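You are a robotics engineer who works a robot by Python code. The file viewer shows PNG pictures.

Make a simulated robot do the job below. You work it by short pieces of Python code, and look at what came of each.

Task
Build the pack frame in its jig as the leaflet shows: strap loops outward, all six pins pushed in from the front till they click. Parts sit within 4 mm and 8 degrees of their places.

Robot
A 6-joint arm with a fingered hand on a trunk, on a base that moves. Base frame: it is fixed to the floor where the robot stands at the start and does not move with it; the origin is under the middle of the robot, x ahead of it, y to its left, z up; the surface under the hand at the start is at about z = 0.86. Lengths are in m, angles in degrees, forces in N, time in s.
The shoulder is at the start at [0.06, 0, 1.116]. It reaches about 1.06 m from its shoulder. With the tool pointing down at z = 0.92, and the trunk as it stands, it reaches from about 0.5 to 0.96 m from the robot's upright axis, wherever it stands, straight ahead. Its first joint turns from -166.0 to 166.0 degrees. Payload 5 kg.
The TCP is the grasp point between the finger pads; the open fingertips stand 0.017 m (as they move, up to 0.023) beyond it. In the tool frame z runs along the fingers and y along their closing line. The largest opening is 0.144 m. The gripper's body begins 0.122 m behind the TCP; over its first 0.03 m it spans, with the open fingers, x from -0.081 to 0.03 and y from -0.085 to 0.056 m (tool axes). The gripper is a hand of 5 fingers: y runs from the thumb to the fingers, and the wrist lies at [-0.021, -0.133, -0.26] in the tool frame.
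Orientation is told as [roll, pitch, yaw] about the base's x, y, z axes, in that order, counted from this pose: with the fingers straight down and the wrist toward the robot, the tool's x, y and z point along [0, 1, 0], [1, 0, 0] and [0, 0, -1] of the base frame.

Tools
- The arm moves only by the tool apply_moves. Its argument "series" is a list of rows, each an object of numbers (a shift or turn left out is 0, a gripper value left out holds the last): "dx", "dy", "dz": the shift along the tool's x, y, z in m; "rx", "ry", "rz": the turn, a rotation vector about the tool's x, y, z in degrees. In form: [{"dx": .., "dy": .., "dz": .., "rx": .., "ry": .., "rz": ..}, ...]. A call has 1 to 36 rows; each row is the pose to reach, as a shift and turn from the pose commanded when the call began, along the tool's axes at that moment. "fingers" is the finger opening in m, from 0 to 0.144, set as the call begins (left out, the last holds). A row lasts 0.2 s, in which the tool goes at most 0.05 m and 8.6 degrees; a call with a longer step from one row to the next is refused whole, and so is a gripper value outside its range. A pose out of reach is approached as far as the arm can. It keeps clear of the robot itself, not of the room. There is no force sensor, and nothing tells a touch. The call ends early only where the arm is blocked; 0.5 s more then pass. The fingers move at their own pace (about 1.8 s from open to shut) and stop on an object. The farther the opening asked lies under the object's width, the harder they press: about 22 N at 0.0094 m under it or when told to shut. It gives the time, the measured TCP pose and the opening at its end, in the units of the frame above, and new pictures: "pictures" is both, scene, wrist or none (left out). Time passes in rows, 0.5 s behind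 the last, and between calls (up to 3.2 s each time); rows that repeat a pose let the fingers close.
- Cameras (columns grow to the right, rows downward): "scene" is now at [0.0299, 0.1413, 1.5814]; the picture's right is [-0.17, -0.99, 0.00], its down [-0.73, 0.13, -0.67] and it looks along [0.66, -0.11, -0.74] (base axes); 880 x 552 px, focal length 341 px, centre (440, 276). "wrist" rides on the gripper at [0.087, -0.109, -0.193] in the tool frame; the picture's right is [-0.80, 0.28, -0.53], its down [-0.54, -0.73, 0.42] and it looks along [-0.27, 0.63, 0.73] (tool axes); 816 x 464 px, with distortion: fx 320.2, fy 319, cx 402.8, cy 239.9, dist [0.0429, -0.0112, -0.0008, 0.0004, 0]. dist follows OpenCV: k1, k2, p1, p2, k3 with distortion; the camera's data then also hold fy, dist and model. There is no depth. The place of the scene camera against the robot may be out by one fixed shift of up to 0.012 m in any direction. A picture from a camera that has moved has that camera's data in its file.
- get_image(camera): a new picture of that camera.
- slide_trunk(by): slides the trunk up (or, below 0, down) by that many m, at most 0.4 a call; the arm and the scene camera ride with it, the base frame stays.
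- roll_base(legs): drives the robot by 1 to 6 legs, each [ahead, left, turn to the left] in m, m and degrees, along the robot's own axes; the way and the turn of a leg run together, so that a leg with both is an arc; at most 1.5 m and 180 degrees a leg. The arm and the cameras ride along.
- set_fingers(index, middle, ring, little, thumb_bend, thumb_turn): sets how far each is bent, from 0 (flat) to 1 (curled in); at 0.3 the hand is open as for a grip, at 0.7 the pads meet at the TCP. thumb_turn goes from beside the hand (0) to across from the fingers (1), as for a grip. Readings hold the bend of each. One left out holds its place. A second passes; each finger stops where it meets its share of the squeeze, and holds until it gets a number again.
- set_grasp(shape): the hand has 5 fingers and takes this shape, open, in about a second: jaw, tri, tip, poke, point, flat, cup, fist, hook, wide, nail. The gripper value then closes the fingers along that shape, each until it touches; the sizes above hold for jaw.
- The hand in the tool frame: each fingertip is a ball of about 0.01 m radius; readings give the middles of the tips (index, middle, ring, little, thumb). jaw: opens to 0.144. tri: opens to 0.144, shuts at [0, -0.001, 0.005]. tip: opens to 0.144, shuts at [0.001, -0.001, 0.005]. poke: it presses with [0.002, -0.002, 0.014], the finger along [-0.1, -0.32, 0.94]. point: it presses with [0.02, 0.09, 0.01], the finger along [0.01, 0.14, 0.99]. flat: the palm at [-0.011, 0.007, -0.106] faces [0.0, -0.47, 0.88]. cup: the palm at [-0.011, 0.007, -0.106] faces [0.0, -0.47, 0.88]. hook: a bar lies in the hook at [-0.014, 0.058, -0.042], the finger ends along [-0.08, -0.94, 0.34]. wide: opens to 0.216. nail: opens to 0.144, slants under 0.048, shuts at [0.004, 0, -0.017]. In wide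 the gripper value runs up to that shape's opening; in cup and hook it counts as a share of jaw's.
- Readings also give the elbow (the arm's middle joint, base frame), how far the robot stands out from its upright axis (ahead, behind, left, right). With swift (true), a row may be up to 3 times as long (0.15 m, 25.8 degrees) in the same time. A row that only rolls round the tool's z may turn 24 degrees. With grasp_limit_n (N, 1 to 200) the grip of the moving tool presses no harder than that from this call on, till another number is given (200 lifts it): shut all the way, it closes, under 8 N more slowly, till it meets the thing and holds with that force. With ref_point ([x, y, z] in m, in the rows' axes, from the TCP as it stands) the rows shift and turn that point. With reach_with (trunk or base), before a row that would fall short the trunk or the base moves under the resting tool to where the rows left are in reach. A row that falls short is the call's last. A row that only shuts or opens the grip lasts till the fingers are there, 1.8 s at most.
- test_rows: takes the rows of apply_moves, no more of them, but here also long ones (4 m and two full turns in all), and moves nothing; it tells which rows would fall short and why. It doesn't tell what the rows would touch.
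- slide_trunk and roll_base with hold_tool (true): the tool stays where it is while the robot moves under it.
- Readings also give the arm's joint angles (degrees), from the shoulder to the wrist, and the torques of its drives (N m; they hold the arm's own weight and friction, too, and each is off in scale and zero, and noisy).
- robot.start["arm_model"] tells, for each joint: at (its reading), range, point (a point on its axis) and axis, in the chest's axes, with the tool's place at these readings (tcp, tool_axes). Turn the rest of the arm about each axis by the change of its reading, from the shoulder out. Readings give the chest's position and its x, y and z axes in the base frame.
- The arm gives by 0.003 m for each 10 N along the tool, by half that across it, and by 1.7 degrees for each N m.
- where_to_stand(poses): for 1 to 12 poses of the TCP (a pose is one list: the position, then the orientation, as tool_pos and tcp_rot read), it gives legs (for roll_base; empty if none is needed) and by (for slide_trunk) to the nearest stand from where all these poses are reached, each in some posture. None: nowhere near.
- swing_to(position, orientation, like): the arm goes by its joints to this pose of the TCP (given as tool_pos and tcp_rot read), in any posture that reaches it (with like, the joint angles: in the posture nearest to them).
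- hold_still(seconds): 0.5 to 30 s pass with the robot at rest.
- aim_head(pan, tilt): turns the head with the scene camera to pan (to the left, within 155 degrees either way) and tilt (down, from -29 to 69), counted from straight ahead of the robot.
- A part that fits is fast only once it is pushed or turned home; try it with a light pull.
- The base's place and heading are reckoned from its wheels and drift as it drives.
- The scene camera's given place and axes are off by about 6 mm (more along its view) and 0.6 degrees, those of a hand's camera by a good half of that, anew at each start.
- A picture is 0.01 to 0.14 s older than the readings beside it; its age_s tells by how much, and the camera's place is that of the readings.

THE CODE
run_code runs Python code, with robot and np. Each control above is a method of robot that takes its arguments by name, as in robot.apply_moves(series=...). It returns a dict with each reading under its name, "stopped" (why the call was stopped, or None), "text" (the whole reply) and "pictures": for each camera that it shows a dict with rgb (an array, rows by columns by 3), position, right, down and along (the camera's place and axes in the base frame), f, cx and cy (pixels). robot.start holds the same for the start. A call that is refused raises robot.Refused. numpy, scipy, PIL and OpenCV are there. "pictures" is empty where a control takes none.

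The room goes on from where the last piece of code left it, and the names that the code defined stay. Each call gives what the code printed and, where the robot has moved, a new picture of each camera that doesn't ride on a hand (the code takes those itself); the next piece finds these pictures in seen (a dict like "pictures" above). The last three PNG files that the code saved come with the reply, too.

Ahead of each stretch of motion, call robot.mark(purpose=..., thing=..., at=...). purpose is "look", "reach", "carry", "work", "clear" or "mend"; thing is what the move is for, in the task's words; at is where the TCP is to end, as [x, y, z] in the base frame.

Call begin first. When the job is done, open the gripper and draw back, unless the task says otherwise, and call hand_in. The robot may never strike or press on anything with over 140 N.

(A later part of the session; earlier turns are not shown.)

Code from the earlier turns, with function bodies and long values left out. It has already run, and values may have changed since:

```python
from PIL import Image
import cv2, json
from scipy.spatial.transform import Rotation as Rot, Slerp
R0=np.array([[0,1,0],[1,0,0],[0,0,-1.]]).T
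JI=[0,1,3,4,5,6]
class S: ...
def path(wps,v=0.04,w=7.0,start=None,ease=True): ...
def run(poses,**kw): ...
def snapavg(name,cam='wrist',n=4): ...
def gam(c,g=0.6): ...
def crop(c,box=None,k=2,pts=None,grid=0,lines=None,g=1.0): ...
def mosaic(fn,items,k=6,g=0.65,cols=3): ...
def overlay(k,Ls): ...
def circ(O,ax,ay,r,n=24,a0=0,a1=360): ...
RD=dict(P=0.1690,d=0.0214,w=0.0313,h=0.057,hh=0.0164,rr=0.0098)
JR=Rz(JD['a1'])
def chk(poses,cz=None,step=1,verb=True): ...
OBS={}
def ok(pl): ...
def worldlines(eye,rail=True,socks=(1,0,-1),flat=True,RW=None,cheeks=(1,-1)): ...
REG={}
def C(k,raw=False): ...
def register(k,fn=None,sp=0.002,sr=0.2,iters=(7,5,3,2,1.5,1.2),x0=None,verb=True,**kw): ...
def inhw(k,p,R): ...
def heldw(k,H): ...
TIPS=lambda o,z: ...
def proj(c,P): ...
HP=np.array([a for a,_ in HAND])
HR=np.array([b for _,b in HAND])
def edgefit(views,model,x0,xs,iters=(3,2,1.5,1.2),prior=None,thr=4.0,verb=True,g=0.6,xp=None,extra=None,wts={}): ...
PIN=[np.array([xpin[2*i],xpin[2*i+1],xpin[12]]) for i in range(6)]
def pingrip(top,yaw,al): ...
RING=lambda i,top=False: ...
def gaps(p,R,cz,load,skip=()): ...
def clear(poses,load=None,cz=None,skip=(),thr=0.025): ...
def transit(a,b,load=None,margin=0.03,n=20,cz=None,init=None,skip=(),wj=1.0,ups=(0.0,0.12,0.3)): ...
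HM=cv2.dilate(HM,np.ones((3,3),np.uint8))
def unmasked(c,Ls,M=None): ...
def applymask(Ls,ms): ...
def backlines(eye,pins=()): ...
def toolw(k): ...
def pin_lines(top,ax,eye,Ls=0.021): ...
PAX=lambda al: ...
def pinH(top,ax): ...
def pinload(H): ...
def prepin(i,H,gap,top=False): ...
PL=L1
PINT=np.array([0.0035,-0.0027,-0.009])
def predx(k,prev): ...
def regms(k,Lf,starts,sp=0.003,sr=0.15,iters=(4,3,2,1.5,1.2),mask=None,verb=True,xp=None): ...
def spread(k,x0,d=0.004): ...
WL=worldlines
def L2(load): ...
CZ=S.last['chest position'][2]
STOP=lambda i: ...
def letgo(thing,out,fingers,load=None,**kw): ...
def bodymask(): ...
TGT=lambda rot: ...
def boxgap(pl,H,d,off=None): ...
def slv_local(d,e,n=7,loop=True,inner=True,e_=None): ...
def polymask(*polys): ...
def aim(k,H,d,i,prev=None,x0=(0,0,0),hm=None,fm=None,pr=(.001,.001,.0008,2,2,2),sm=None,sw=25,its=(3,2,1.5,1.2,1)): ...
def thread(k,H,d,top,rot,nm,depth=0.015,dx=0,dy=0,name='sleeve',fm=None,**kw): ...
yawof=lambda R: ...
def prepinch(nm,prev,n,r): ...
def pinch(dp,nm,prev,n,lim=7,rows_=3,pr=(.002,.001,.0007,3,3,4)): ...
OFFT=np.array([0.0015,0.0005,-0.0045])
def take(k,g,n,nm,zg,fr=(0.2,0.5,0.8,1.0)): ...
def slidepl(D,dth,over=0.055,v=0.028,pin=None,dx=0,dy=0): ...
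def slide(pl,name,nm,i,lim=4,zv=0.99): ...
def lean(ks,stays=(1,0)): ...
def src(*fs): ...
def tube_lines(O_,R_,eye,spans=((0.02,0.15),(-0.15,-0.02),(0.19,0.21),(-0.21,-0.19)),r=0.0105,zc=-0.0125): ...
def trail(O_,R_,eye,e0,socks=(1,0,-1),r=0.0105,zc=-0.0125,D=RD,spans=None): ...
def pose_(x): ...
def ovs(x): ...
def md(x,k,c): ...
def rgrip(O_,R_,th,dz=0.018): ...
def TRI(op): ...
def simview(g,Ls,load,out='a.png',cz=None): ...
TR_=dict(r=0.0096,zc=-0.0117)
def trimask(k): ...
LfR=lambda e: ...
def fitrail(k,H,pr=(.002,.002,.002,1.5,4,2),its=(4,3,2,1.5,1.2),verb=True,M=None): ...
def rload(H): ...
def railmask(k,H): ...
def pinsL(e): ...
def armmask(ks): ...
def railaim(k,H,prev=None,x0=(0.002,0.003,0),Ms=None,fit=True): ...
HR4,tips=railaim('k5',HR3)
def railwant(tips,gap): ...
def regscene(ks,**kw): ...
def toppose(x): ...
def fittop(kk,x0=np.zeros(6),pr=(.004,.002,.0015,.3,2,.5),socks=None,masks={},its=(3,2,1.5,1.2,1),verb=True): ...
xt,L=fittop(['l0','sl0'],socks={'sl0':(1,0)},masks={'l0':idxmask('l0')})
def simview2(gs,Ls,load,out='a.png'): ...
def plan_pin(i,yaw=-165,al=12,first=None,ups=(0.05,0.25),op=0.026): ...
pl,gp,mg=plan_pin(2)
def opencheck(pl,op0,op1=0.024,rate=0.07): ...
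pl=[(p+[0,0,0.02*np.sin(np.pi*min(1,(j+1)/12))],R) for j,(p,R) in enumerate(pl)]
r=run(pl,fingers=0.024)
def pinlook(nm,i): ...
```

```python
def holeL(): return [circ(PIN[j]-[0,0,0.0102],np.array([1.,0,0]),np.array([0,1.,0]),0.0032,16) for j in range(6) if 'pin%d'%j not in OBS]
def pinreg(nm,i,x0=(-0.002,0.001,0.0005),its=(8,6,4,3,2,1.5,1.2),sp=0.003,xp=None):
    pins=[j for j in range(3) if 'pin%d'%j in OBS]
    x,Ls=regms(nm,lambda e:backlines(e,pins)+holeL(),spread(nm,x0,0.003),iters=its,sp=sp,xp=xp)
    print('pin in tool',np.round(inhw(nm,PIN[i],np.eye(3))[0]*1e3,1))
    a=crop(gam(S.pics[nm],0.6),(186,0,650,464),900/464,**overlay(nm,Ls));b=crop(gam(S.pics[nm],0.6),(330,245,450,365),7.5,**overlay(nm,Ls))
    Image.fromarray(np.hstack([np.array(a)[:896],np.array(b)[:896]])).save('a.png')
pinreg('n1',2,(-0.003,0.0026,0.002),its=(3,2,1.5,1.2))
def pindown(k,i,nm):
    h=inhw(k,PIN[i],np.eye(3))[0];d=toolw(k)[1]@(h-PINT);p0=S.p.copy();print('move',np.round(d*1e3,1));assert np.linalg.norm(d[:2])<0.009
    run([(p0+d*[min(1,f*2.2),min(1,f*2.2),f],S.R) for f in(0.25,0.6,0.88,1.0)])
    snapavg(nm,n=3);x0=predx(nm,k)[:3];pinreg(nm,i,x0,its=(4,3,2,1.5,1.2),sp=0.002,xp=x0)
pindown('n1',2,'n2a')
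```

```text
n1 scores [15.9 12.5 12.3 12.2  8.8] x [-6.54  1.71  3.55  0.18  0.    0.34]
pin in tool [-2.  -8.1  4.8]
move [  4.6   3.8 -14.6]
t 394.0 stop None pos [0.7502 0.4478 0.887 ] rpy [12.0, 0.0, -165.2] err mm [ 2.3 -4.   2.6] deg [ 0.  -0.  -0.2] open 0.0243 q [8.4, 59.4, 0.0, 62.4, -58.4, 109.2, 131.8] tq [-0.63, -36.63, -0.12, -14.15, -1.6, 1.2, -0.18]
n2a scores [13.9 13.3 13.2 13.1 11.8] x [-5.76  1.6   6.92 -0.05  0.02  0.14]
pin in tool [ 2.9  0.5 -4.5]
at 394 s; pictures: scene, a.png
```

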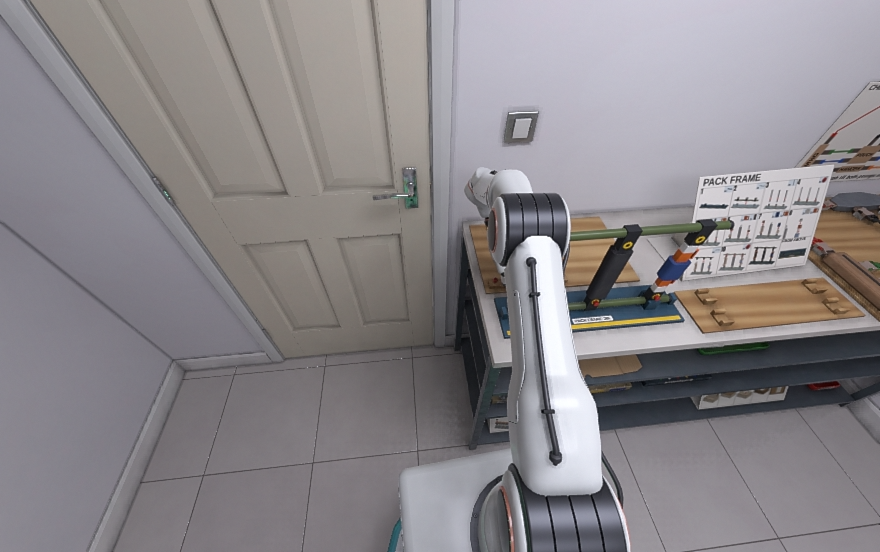

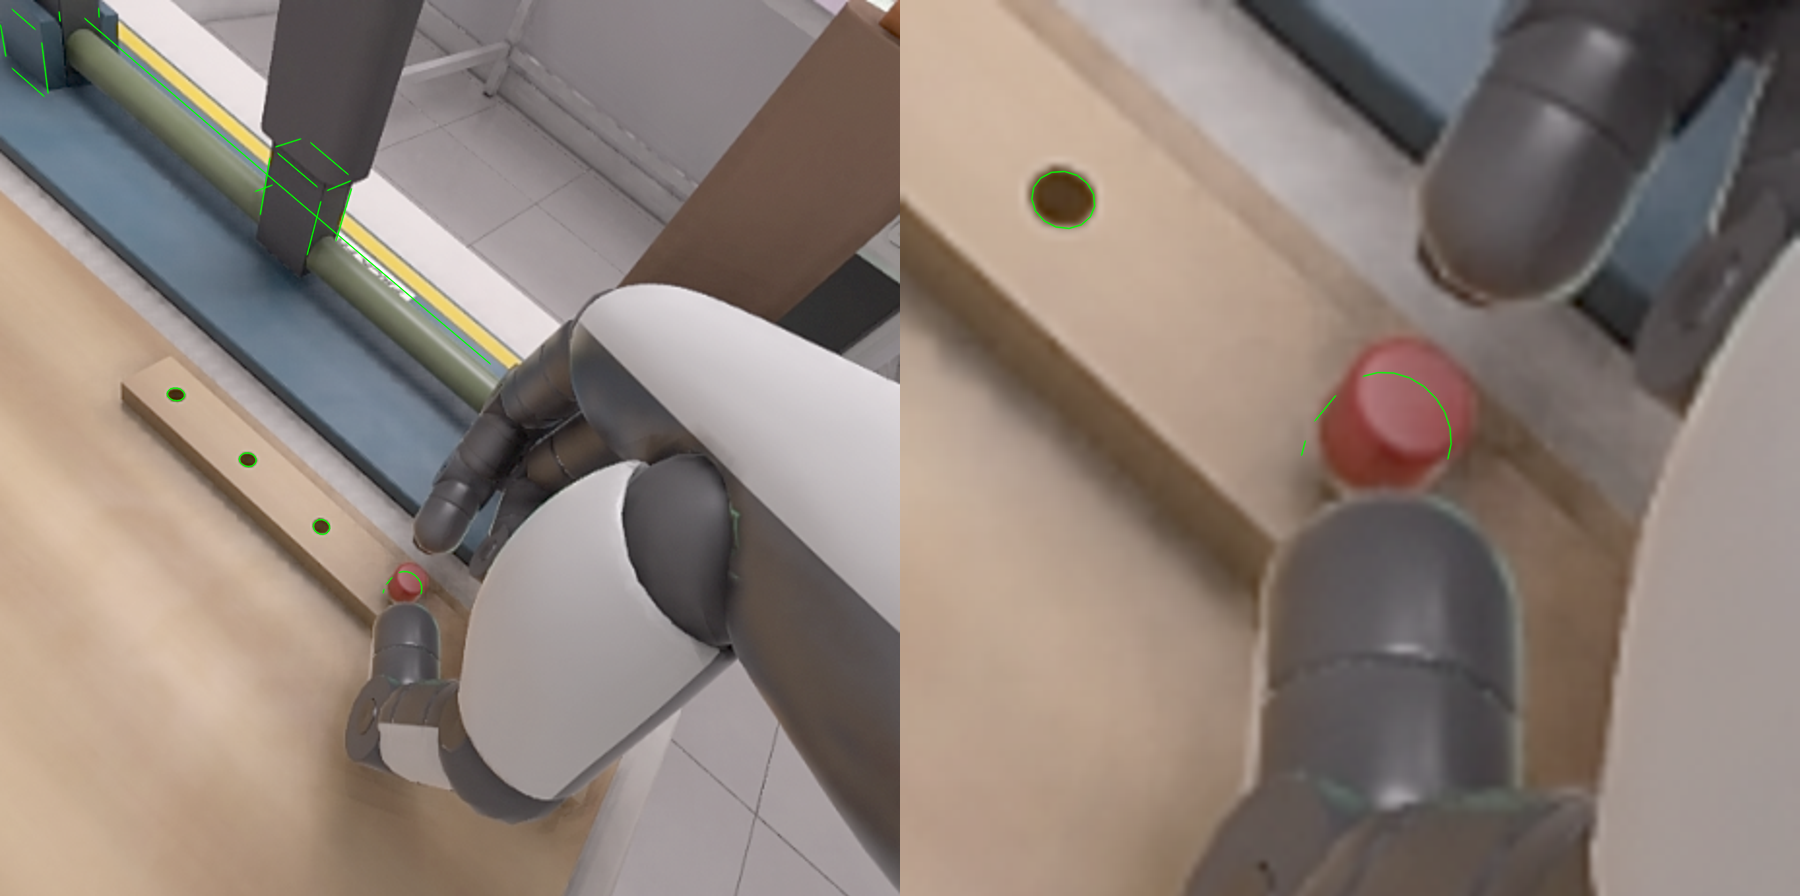

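```python
HZ=[0.0,0.0,-0.0102]
def holeL(x=None): return [circ(PIN[j]+(HZ if x is None else x),np.array([1.,0,0]),np.array([0,1.,0]),0.0032,16) for j in range(6) if 'pin%d'%j not in OBS]
for nm in('n1','n2a'):
    x,Ls=regms(nm,lambda e:backlines(e,[0,1,2]),spread(nm,[-0.003,0.0026,0.002],0.003),iters=(5,3,2,1.5,1.2));print(nm,'pin in tool',np.round(inhw(nm,PIN[2],np.eye(3))[0]*1e3,1))
regms('k5',lambda e:WL(e)+pinsL(e),spread('k5',[-0.0017,0.001,0]),sp=0.004,sr=0.2,mask=railmask('k5',HR4),iters=(5,3,2,1.5,1.2))
xh=edgefit(['n1','n2a','i1','k5'],lambda x,k,c:holeL(x),[0,0,-0.016],[.001]*3,iters=(4,3,2,1.5,1.2),prior=[.002,.002,.006])
HZ=list(xh);pinreg('n2a',2,(-0.003,0.0026,0.002),its=(3,2,1.5,1.2))
```

```text
n1 scores [14.  13.8 13.7 13.5 13.3] x [-3.18  2.65  2.26 -0.03  0.05 -0.02]
n1 pin in tool [-1.7 -4.8  3.6]
n2a scores [14.  13.9 13.9 13.7 13.6] x [-3.76  2.01  2.55 -0.03  0.03 -0.  ]
n2a pin in tool [ 4.1  2.6 -8.7]
k5 scores [17.1 17.  17.  16.9 16.9] x [-2.09  0.43  0.14 -0.04  0.09  0.14]
n 170 / 192 inl 0.89 med 0.16  x [ 0.0002  0.     -0.0173]  sd [0.0001 0.0001 0.0003]
n2a scores [16.7 16.6 16.4 16.4 10.1] x [-3.84  2.06  2.19 -0.04  0.06  0.01]
pin in tool [ 4.2  2.4 -8.9]
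at 394 s; pictures: a.png
```

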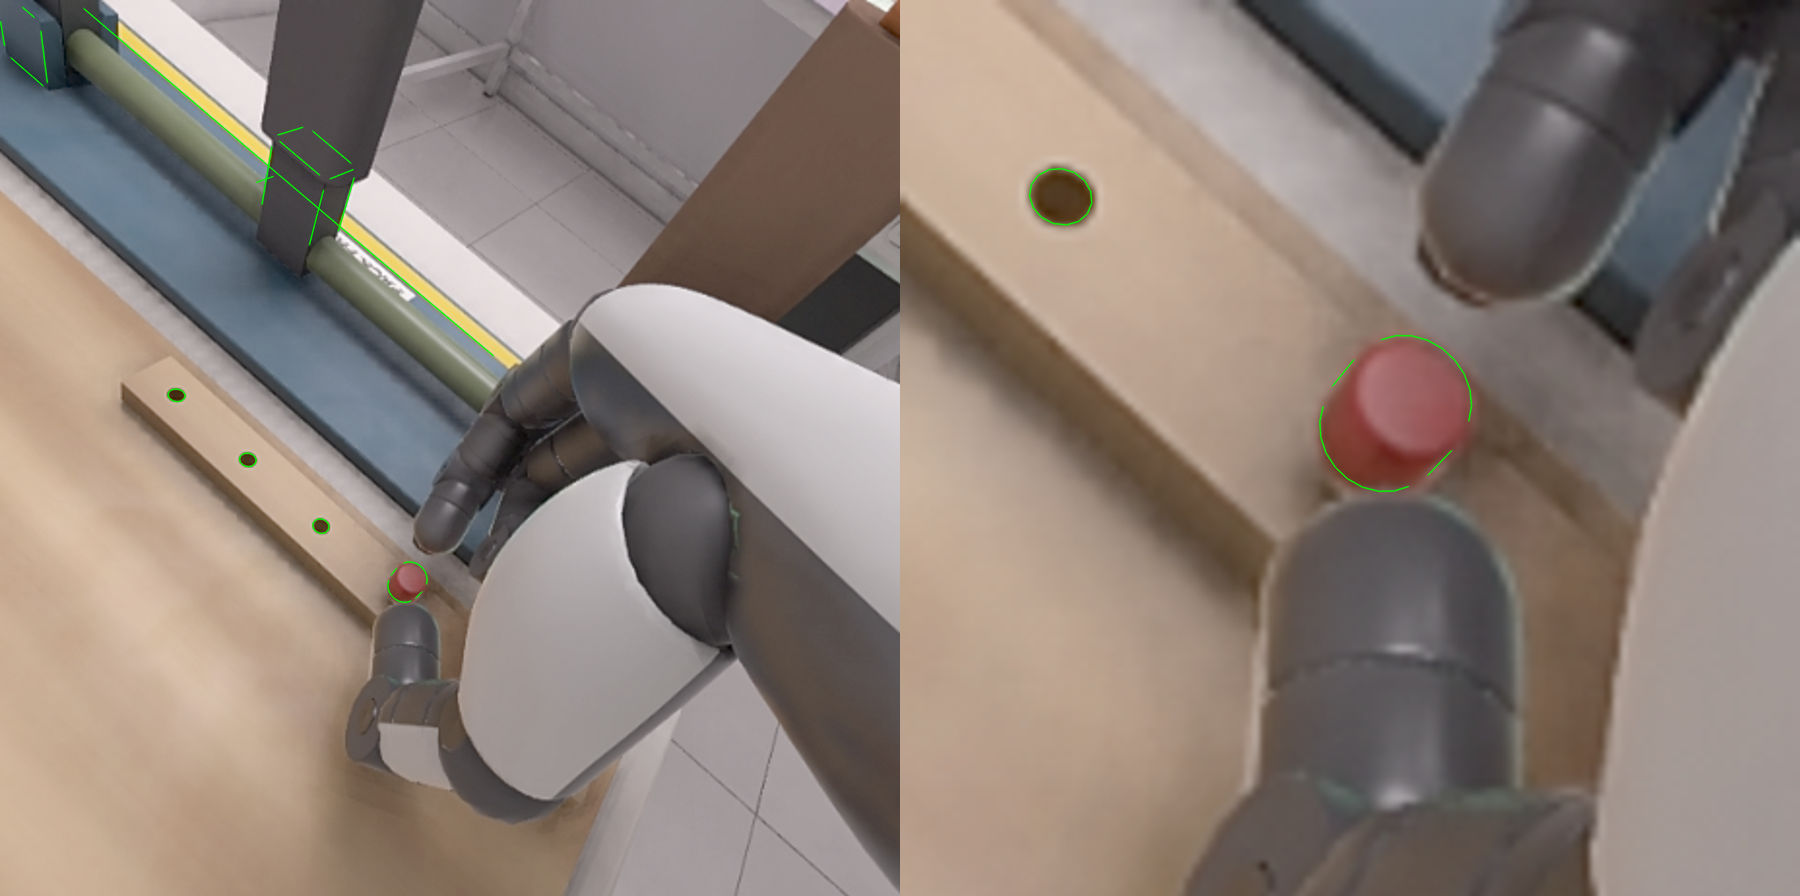

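```python
h=inhw('n2a',PIN[2],np.eye(3))[0];d=toolw('n2a')[1]@(h-PINT);print(np.round(d*1e3,1))
run([(S.p+d,S.R)]);snapavg('n2a2',n=3);x0=predx('n2a2','n2a')[:3];pinreg('n2a2',2,x0,its=(3,2,1.5,1.2),sp=0.002,xp=x0)
h=inhw('n2a2',PIN[2],np.eye(3))[0]
if np.abs(h-PINT).max()<0.0019:
    r=run([(S.p,S.R)],fingers=0.0,grasp_limit_n=6);print(r['fingertips'][::4]);snapavg('n2b',n=2)
    mosaic('c.png',[(S.pics[s],(365,275,425,335)) for s in ('n2a2','n2b','q2a','q2b') if s in S.pics],k=7,g=0.6)
```

```text
[-4.7 -1.9  0.1]
t 394.7 stop None pos [0.7447 0.4462 0.8867] rpy [12.1, 0.2, -165.2] err mm [ 1.5 -3.7  2.3] deg [-0.05 -0.22 -0.2 ] open 0.0243 q [8.6, 58.4, 0.0, 64.4, -57.8, 107.7, 132.7] tq [-1.53, -35.88, -0.21, -13.24, -1.89, 1.4, -0.22]
n2a2 scores [15.7 15.6 15.5 15.5 15.4] x [-3.54  3.    1.96 -0.04 -0.   -0.06]
pin in tool [ 3.8 -3.6 -9.7]
t 396.4 stop None pos [0.7449 0.4462 0.8869] rpy [12.0, 0.1, -165.2] err mm [ 1.7 -3.7  2.5] deg [ 0.03 -0.1  -0.2 ] open 0.0046 q [8.6, 58.5, 0.0, 64.2, -57.9, 107.9, 132.6] tq [-0.89, -35.16, -1.07, -13.57, -1.73, 1.25, -0.18]
[[0.0046, 0.0114, -0.0163], [0.0034, -0.0161, -0.0179]]
at 396 s; pictures: scene, a.png, c.png
```

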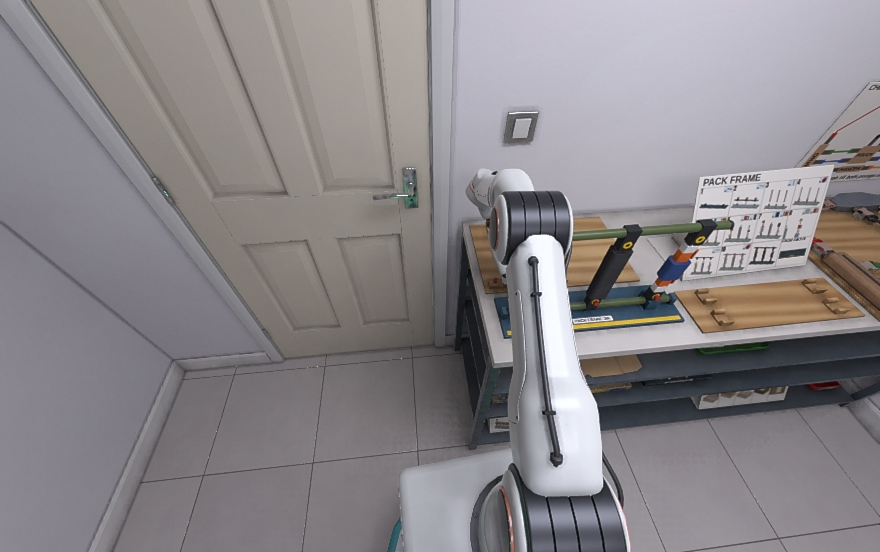

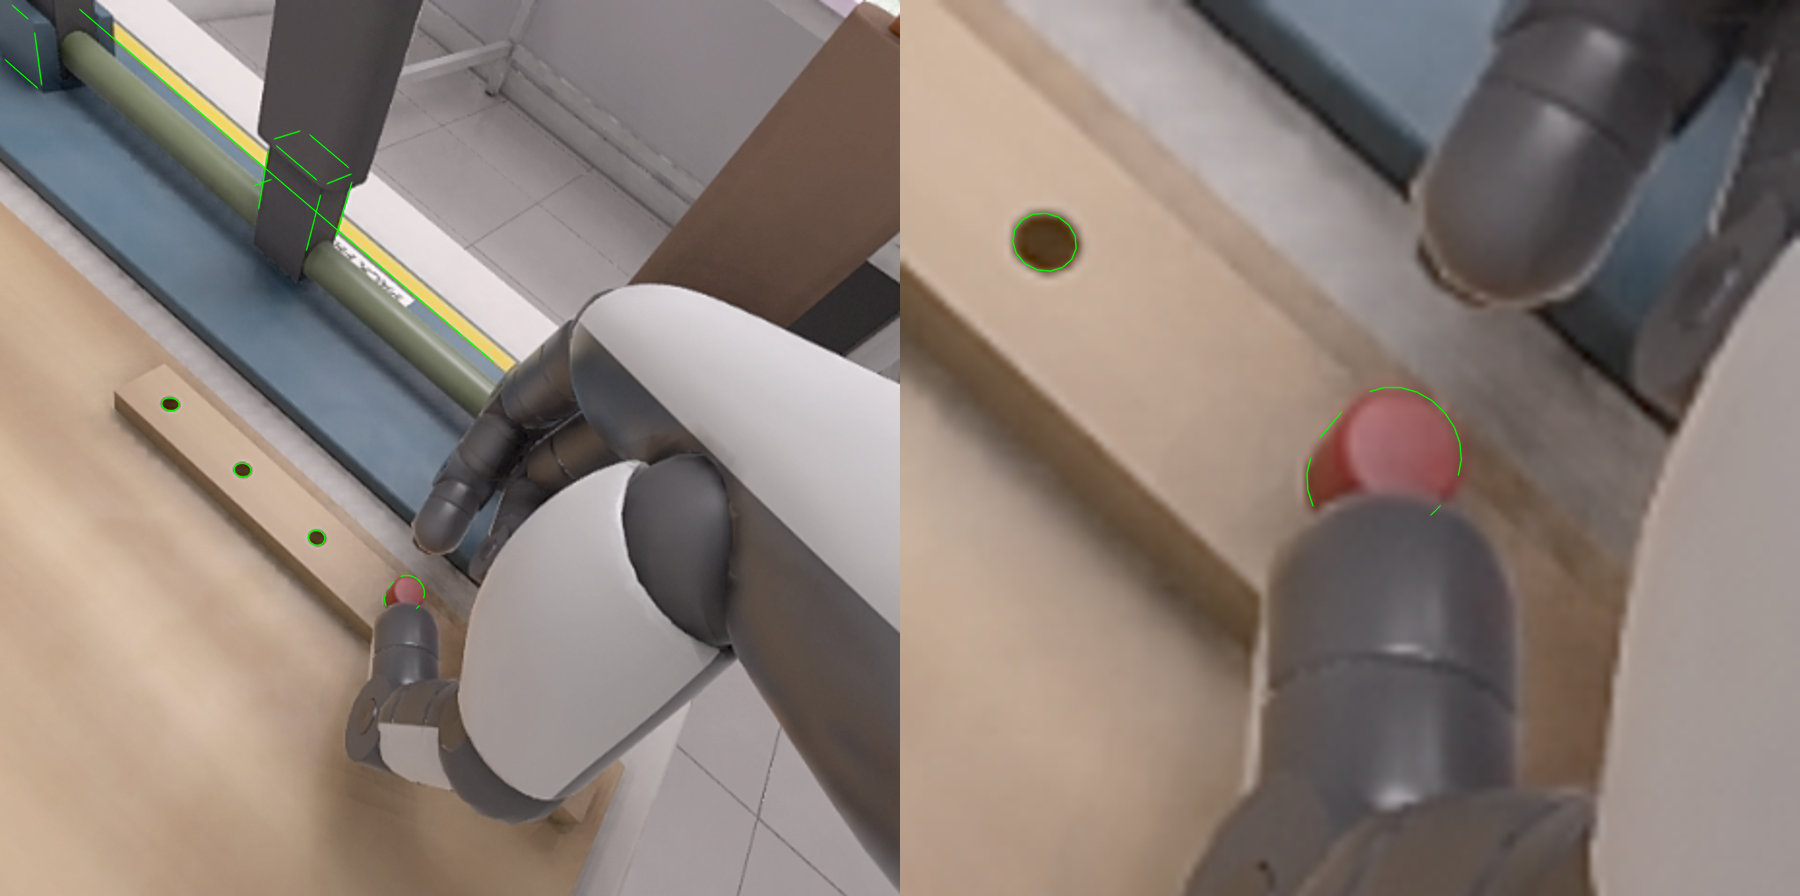

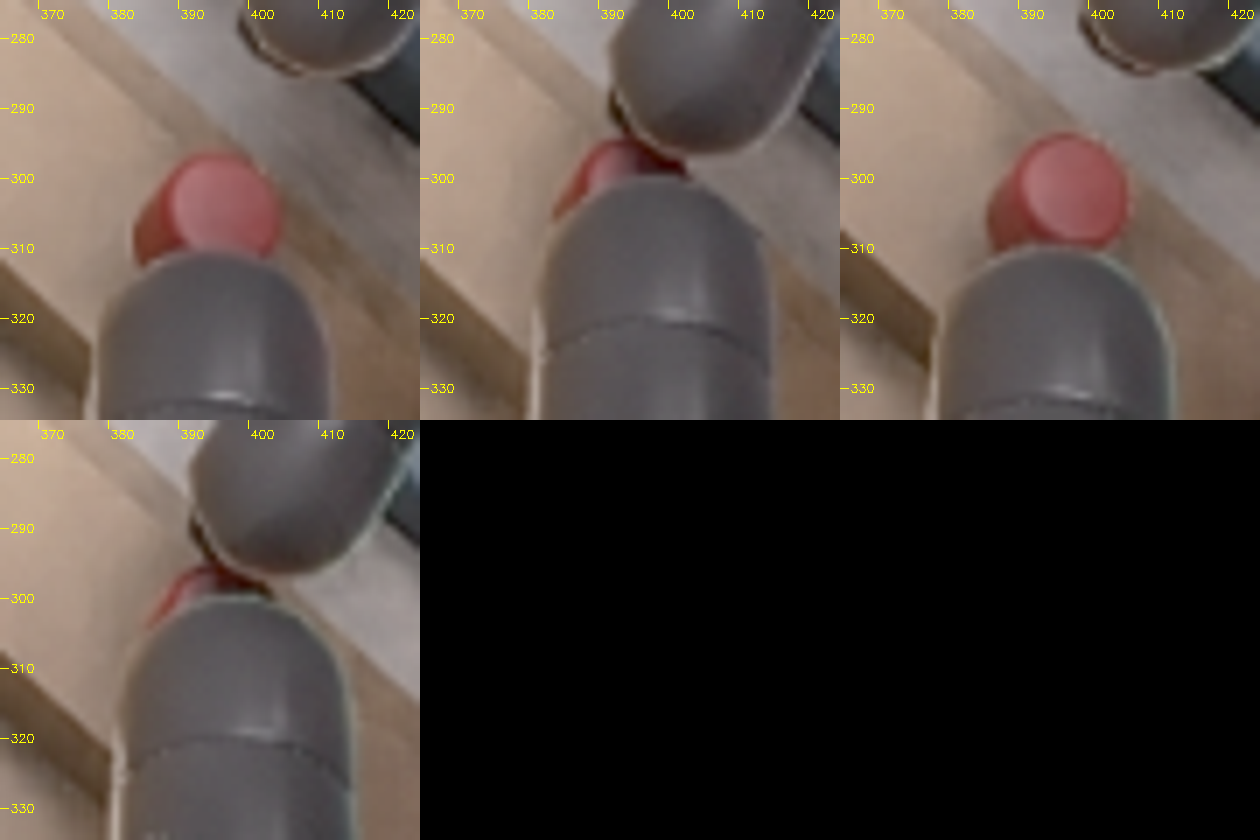

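```python
print([k for k in S.pics if k[0] in 'pqmr' and 'dist' in S.pics[k]])
ks_=[s for s in ('p2b','p4','q2b','q2d','r2b','r2d','m3','n2b') if s in S.pics]
for s in ks_: print(s,S.pics[s]['rd']['fingertips'][::4])
ims=[np.array(crop(S.pics[s],(375,280,420,325),10,g=0.6)) for s in ks_]
while len(ims)%4: ims.append(np.zeros_like(ims[0]))
Image.fromarray(np.vstack([np.hstack(ims[i:i+4]) for i in range(0,len(ims),4)])).save('a.png')
```

```text
['r1', 'r2', 'r3', 'p1', 'p2a', 'p2b', 'p3', 'p4', 'p5', 'p6', 'p7', 'p8', 'p9', 'p10', 'p11', 'q1', 'q2a', 'q2b', 'q2c', 'q2d', 'q3', 'q4', 'q4b', 'm0', 'm1', 'm2', 'm3', 'm4', 'm5', 'm6', 'm7', 'r2a', 'r2b', 'r2c', 'r2d', 'r4', 'r5', 'r6', 'r7', 'r8']
p2b [[0.0043, 0.01, -0.0152], [0.0035, -0.0169, -0.017]]
p4 [[0.0043, 0.01, -0.0152], [0.0027, -0.0164, -0.0173]]
q2b [[0.0057, 0.0107, -0.0154], [0.0023, -0.0163, -0.0174]]
q2d [[0.0057, 0.0107, -0.0154], [0.0032, -0.0154, -0.0168]]
r2b [[0.0057, 0.0105, -0.0149], [0.0033, -0.0162, -0.018]]
r2d [[0.0057, 0.0104, -0.0146], [0.0031, -0.0156, -0.0171]]
m3 [[0.0048, 0.01, -0.0146], [0.0027, -0.0163, -0.0169]]
n2b [[0.0046, 0.0114, -0.0163], [0.0034, -0.0161, -0.0179]]
at 396 s; pictures: a.png
```

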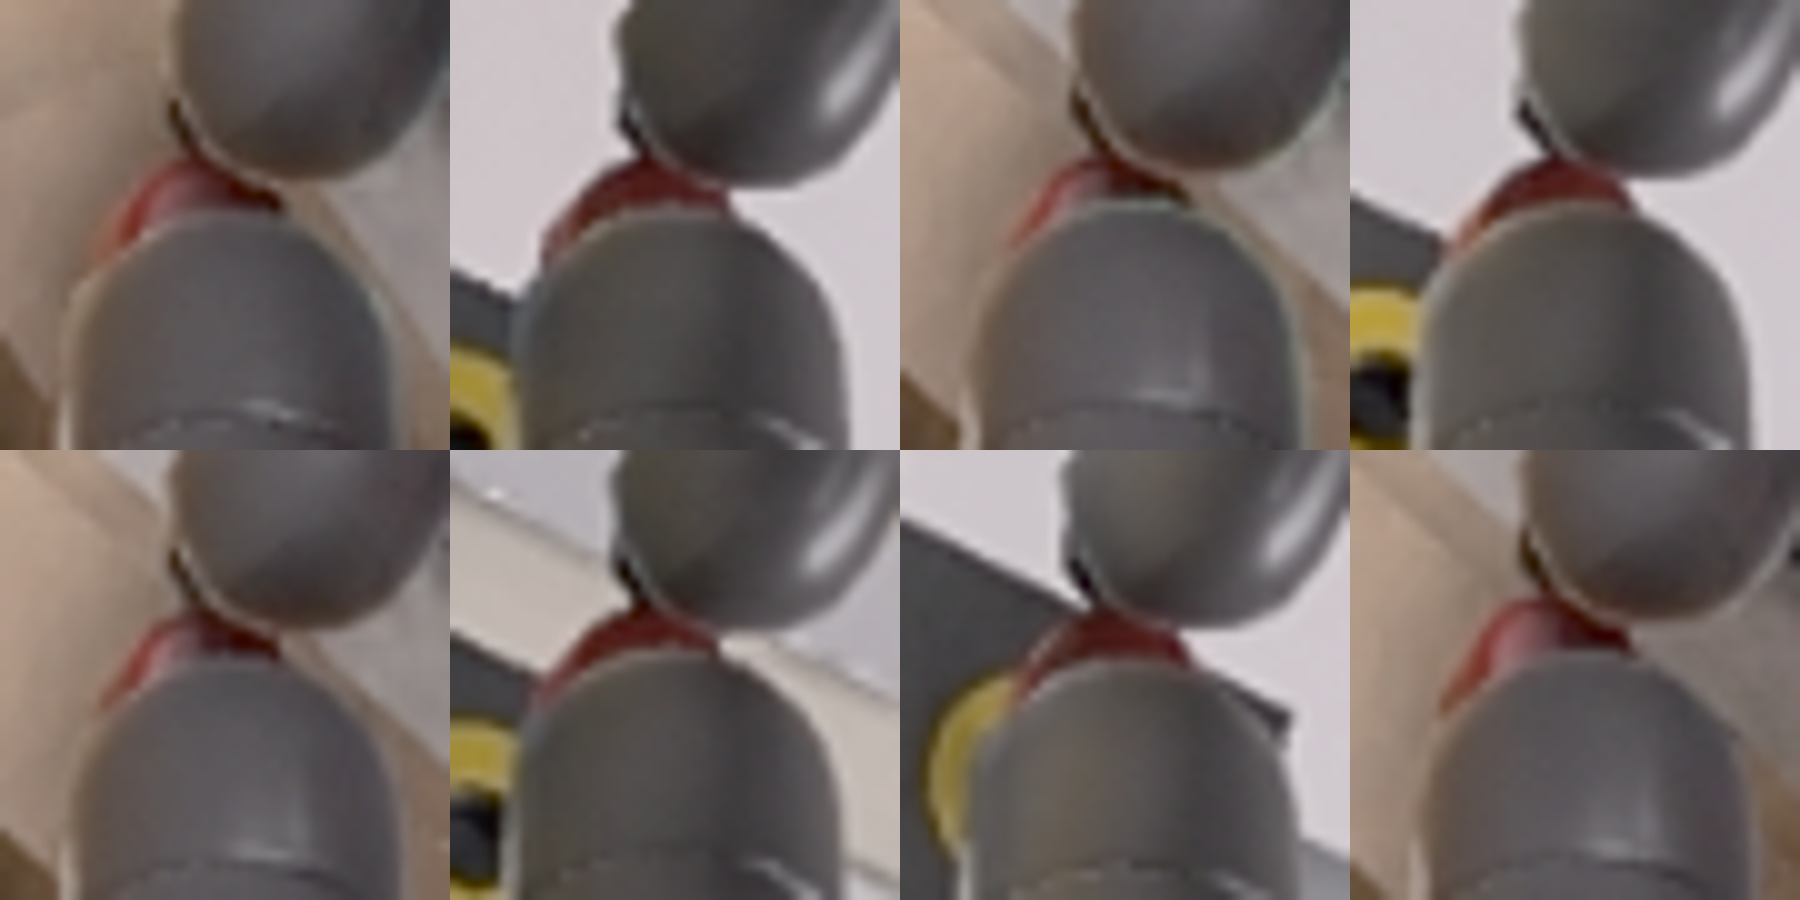

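```python
def pinlift(i,nm,sock):
    robot.mark(purpose='carry',thing='pin',at=(RING(sock,True)-JR[:,0]*0.04).tolist());p0=S.p.copy()
    r=run([(p0+[0,0,d],S.R) for d in(0.003,0.009,0.017,0.027,0.036)],fingers=0.0,grasp_limit_n=10);ft=np.array(r['fingertips']);print(ft[::4])
    snapavg(nm,n=2);OBS.pop('pin%d'%i);S.obsver+=1;assert 0.022<ft[0,1]-ft[4,1]<0.031
    return pinH([0.004,(ft[0,1]+ft[4,1])/2+0.0005,-0.009],PAX(11))
def plan_carry(H,sock,gap=0.014,ups=(0.15,0.35)):
    pre=prepin(sock,H,gap,True);far=prepin(sock,H,gap+0.022,True);far=(far[0]+[0,0,0.025],far[1]);pre=(pre[0]+[0,0.001,0],pre[1])
    tr=transit((S.p,S.R),far,load=pinload(H),margin=0.035,ups=ups)
    pl=path(tr+[pre],w=8);Q=chk(pl);mg=clear(pl,pinload(H),thr=0.035);print(mg,ok(pl))
    print(np.round([np.r_[x[0],q[JI]] for x,q in zip(pl,Q)],2)[::2]);return pl
H=pinlift(2,'n2c',0);pl=plan_carry(H,0)
mosaic('c.png',[(S.pics[s],(365,275,425,335)) for s in ('n2b','n2c')],k=7,g=0.6)
```

```text
t 397.8 stop None pos [0.745  0.4453 0.9229] rpy [12.0, 0.1, -165.2] err mm [ 1.8 -4.6  2.5] deg [ 0.03 -0.1  -0.2 ] open 0.003 q [8.5, 55.3, 0.0, 64.5, -59.7, 111.6, 129.7] tq [-2.17, -36.05, -0.13, -14.99, -1.92, 1.3, -0.28]
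[[ 0.0048  0.0113 -0.015 ]
 [ 0.0031 -0.0152 -0.0169]]
transit cost 0.21 viol 0.3 mm len 0.54 zmax 1.22
n 20 min margin 17 max dq 10 d 0.490..0.745 min q6 114 end [ 72.  27. 112.  34. 115.  98.]
near {'stay0': '15 #40 @1.00', 'stay1': '33 #12 @0.00', 'pin1': '32 #40 @0.00', 'holder': '28 #40 @0.00', 'L1': '33 #9 @0.00', 'M1': '14 #40 @1.00', 'L2': '22 #12 @0.00', 'L3': '35 #12 @0.04', 'top': '21 #40 @0.98', 'tsock0': '10 #40 @1.00'}
0.009581315983546073 True
[[  0.75   0.45   0.94   8.77  54.67  63.02 -59.83 114.25 128.96]
 [  0.76   0.43   1.02  12.18  52.87  53.24 -61.76 127.67 122.15]
 [  0.77   0.42   1.09  17.45  51.58  42.51 -62.93 142.63 112.98]
 [  0.76   0.4    1.16  24.91  45.96  42.08 -53.55 147.11 111.15]
 [  0.73   0.38   1.2   33.68  36.44  53.35 -34.26 138.97 115.99]
 [  0.68   0.37   1.22  43.64  27.41  68.19 -16.45 131.01 116.08]
 [  0.63   0.35   1.22  54.15  21.27  82.51  -2.72 127.16 111.  ]
 [  0.59   0.34   1.21  64.06  18.75  95.23   8.   125.82 104.14]
 [  0.56   0.32   1.18  71.68  19.84 105.91  18.69 123.45  99.22]
 [  0.57   0.3    1.14  73.67  24.44 112.79  32.15 116.78  98.18]]
at 398 s; pictures: scene, c.png
```

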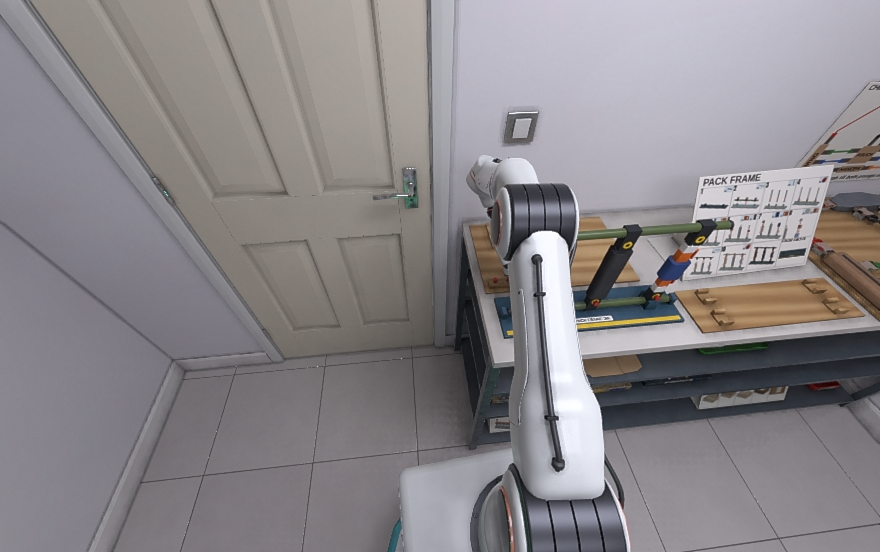

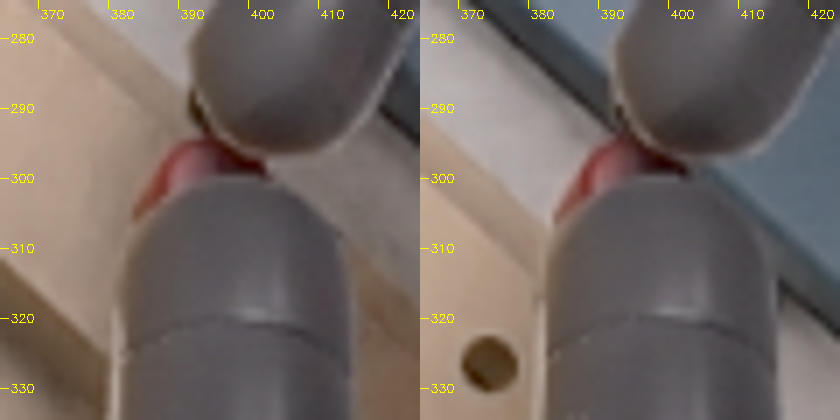

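```python
r=run(pl);print(r['fingertips'][::4])
snapavg('n3',n=4);snapavg('sn3','scene',n=6)
def topL(x,e,socks=(1,0,-1)): O_,R_=toppose(x);return trail(O_,R_,e,R_.T@(e-O_),socks=socks,**TR_)
crop(gam(S.pics['n3'],0.6),(0,0,816,464),2.2,**overlay('n3',topL(xt,C('n3')['position'],(1,0))+WL(C('n3')['position']))).save('b.png')
u,v=map(int,proj(C('sn3'),STOP(0))[0]);crop(gam(S.pics['sn3'],0.7),(u-130,v-30,u+100,v+100),8,**overlay('sn3',topL(xt,C('sn3')['position'])+WL(C('sn3')['position']))).save('a.png')
```

```text
t 403.0 stop None pos [0.5827 0.3005 1.1264] rpy [-79.1, 0.3, 85.1] err mm [ 3.7 -2.9  5. ] deg [-0.31 -0.07 -0.34] open 0.0041 q [71.9, 26.2, 0.0, 111.6, 34.8, 114.6, 99.0] tq [-0.7, -23.78, -0.35, -12.45, 1.75, 3.8, 0.04]
[[0.0052, 0.012, -0.0165], [0.0035, -0.0161, -0.0178]]
at 403 s; pictures: scene, b.png, a.png
```

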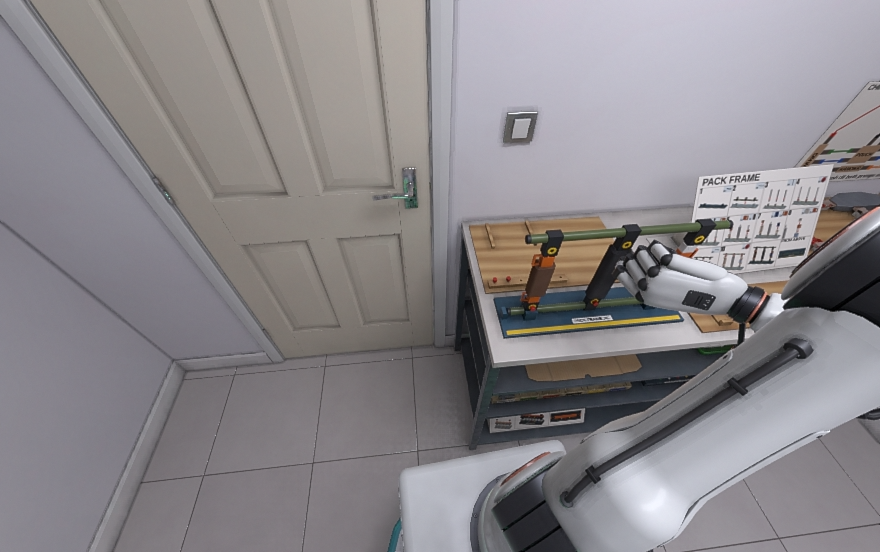

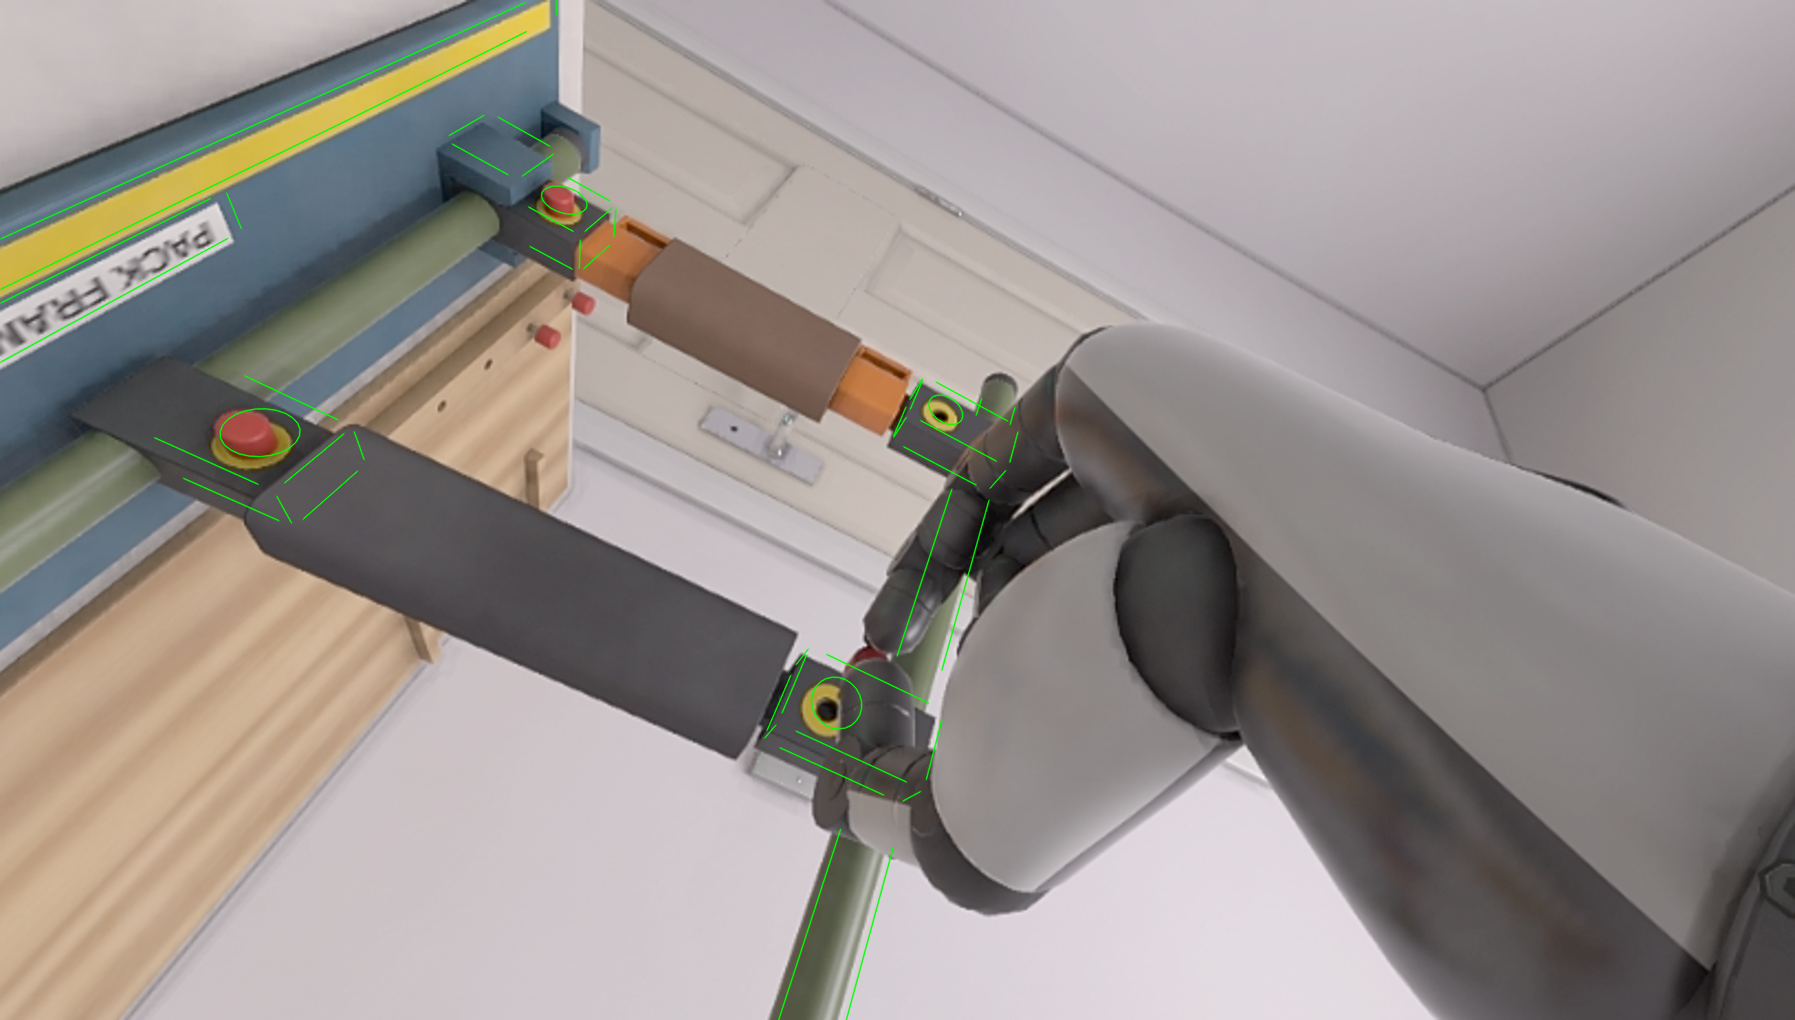

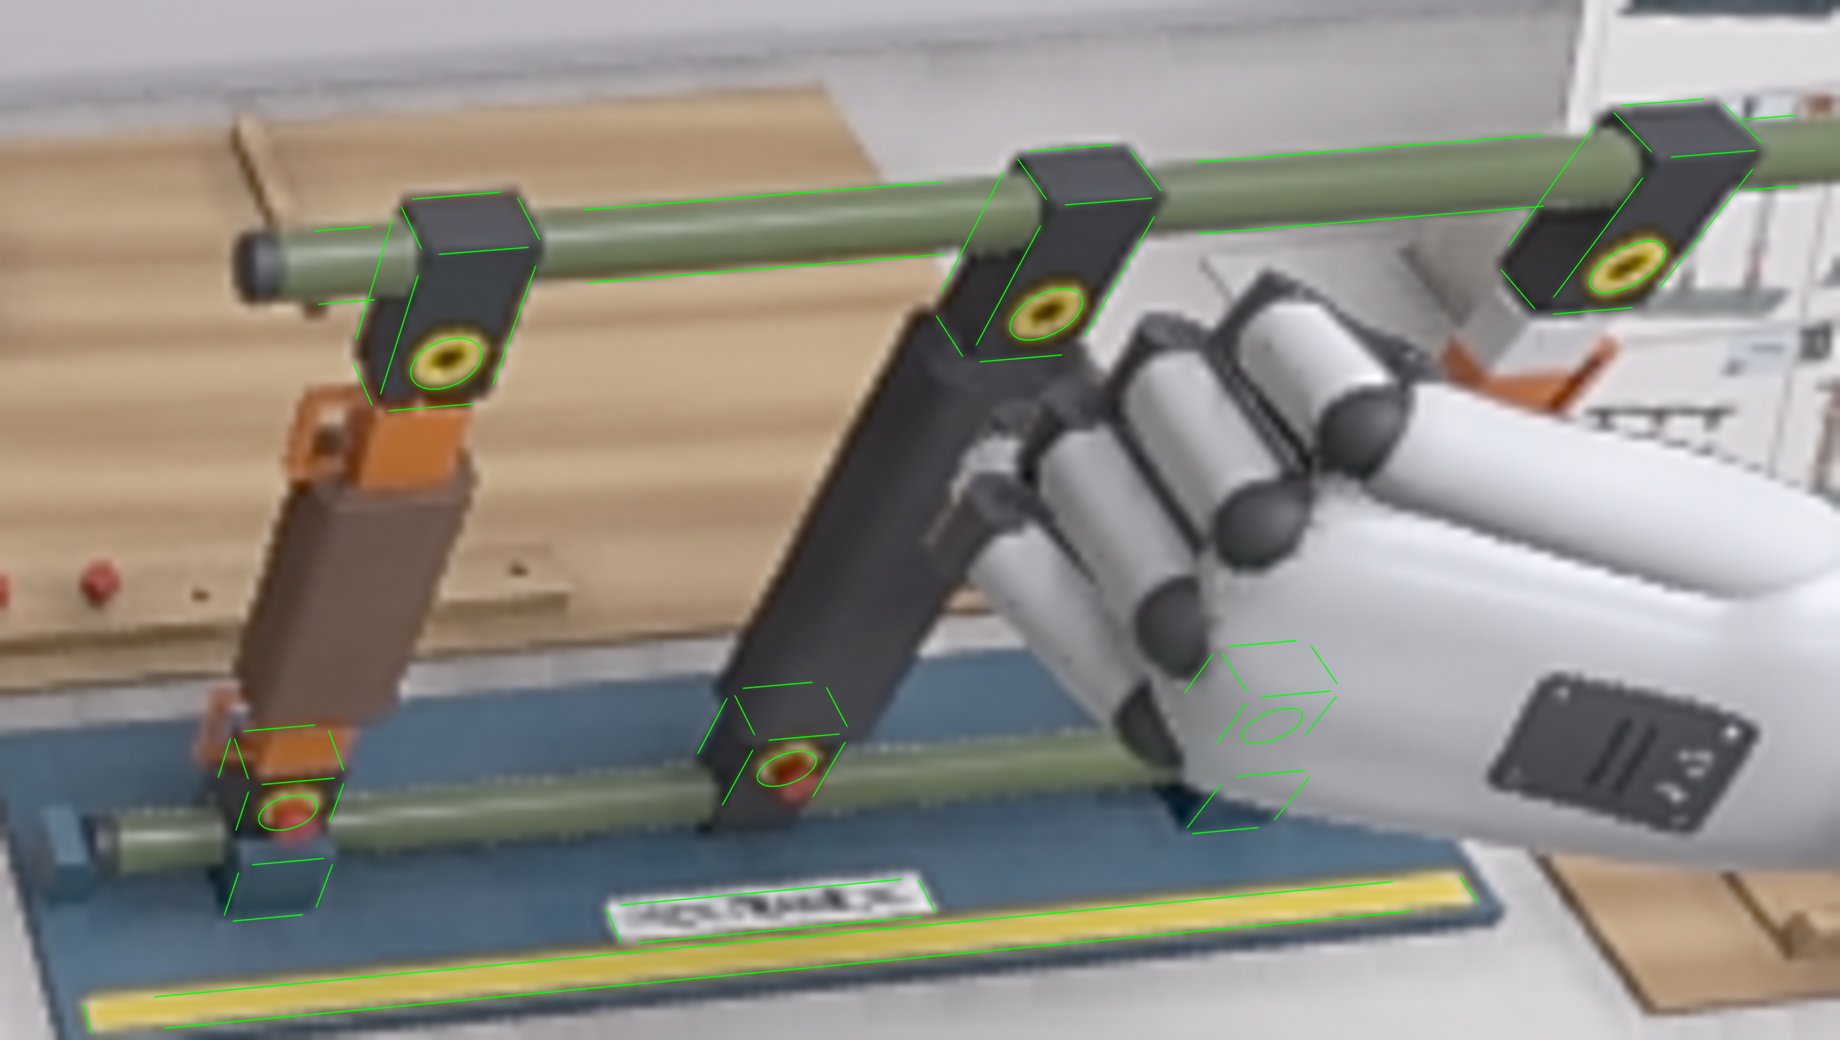

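```python
def handmask_s(ks,kw=None):
    c=C(ks);M=armmask(ks);g=toolw(kw) if kw else (S.pics[ks]['cp'],S.pics[ks]['cR'])
    for p_,rr in zip(g[0]+HP@g[1].T,HR):
        z=(p_-c['position'])@c['along'];u,v=proj(c,p_)[0];cv2.circle(M,(int(u),int(v)),int(341*rr/z)+1,1,-1)
    return M
def jigL(e): return worldlines(e,rail=False)
def lowL(e,x=None): return worldlines(e,flat=False,cheeks=())
def toplook(nm,xt0,prev=None,x0=(0.0,0.002,0.002),take=True,n=4,ns=6,pr=(.004,.0015,.001,.3,2,.5)):
    if take: snapavg(nm,n=n);snapavg('s'+nm,'scene',n=ns)
    ks='s'+nm;REG.pop(ks,None);Ms=handmask_s(ks)
    L0=WL(C(ks)['position']);L0=applymask(L0,unmasked(C(ks),L0,Ms));register(ks,fn=lambda e:L0,sp=0.003,sr=0.1,iters=(3,2,1.5,1.2,1),verb=False)
    x0=predx(nm,prev)[:3] if prev else np.array(x0)
    regms(nm,WL,spread(nm,x0),sp=0.0015 if prev else 0.003,xp=x0,iters=(6,4,3,2,1.5,1.2))
    xt_,L=fittop([nm,ks],xt0,pr=pr,masks={nm:HM,ks:Ms},socks={nm:S.wsocks},verb=False,its=(5,3,2,1.5,1.2,1));print('top rail',np.round(xt_*[1e3,1e3,1e3,1,1,1],2));return xt_,L
def TRING(x,i): O_,R_=toppose(x);return O_+R_@[-RD['d']/2,i*0.169,-(RD['h']-RD['hh'])],R_
S.wsocks=(1,0)
xt1,L=toplook('n3',xt,take=False,x0=(-0.002,0.003,0.002))
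def topview(k,H,i,x,L,g=0.6):
    p,R=heldw(k,H);tip=p+R[:,2]*PL;rg,Rr=TRING(x,i);print('tip vs ring (back,left,up) mm',np.round(Rr.T@(tip-rg)*1e3,1),'axis',np.round(Rr.T@R[:,2],3))
    u,v=proj(C('s'+k),tip)[0];bs=(int(u)-16,int(v)-16,int(u)+16,int(v)+16);Ls=pin_lines(p,R[:,2],C('s'+k)['position'])
    a=[np.array(crop(S.pics['s'+k],bs,14,g=g)),np.array(crop(S.pics['s'+k],bs,14,g=g,**overlay('s'+k,Ls+L['s'+k])))]
    Ls=pin_lines(p,R[:,2],C(k)['position'])+[circ(rg,Rr[:,1],Rr[:,2],0.0037)];bw=(346,282,410,346)
    b=[np.array(crop(S.pics[k],bw,7,g=g)),np.array(crop(S.pics[k],bw,7,g=g,**overlay(k,Ls+L[k])))]
    Image.fromarray(np.hstack([m[:448,:448] for m in a+b])).save('a.png')
topview('n3',H,0,xt1,L)
crop(gam(S.pics['n3'],0.6),(0,0,816,464),2.2,**overlay('n3',L['n3']+WL(C('n3')['position']))).save('b.png')
```

```text
n3 scores [17.8 17.6 17.6 17.5 11.2] x [-2.82  2.97  1.22 -0.01  0.02  0.17]
top rail [-0.   -0.49  0.11 -0.03  0.52  0.2 ]
tip vs ring (back,left,up) mm [-11.9   2.    0.9] axis [ 1.    -0.006  0.011]
at 403 s; pictures: a.png, b.png
```

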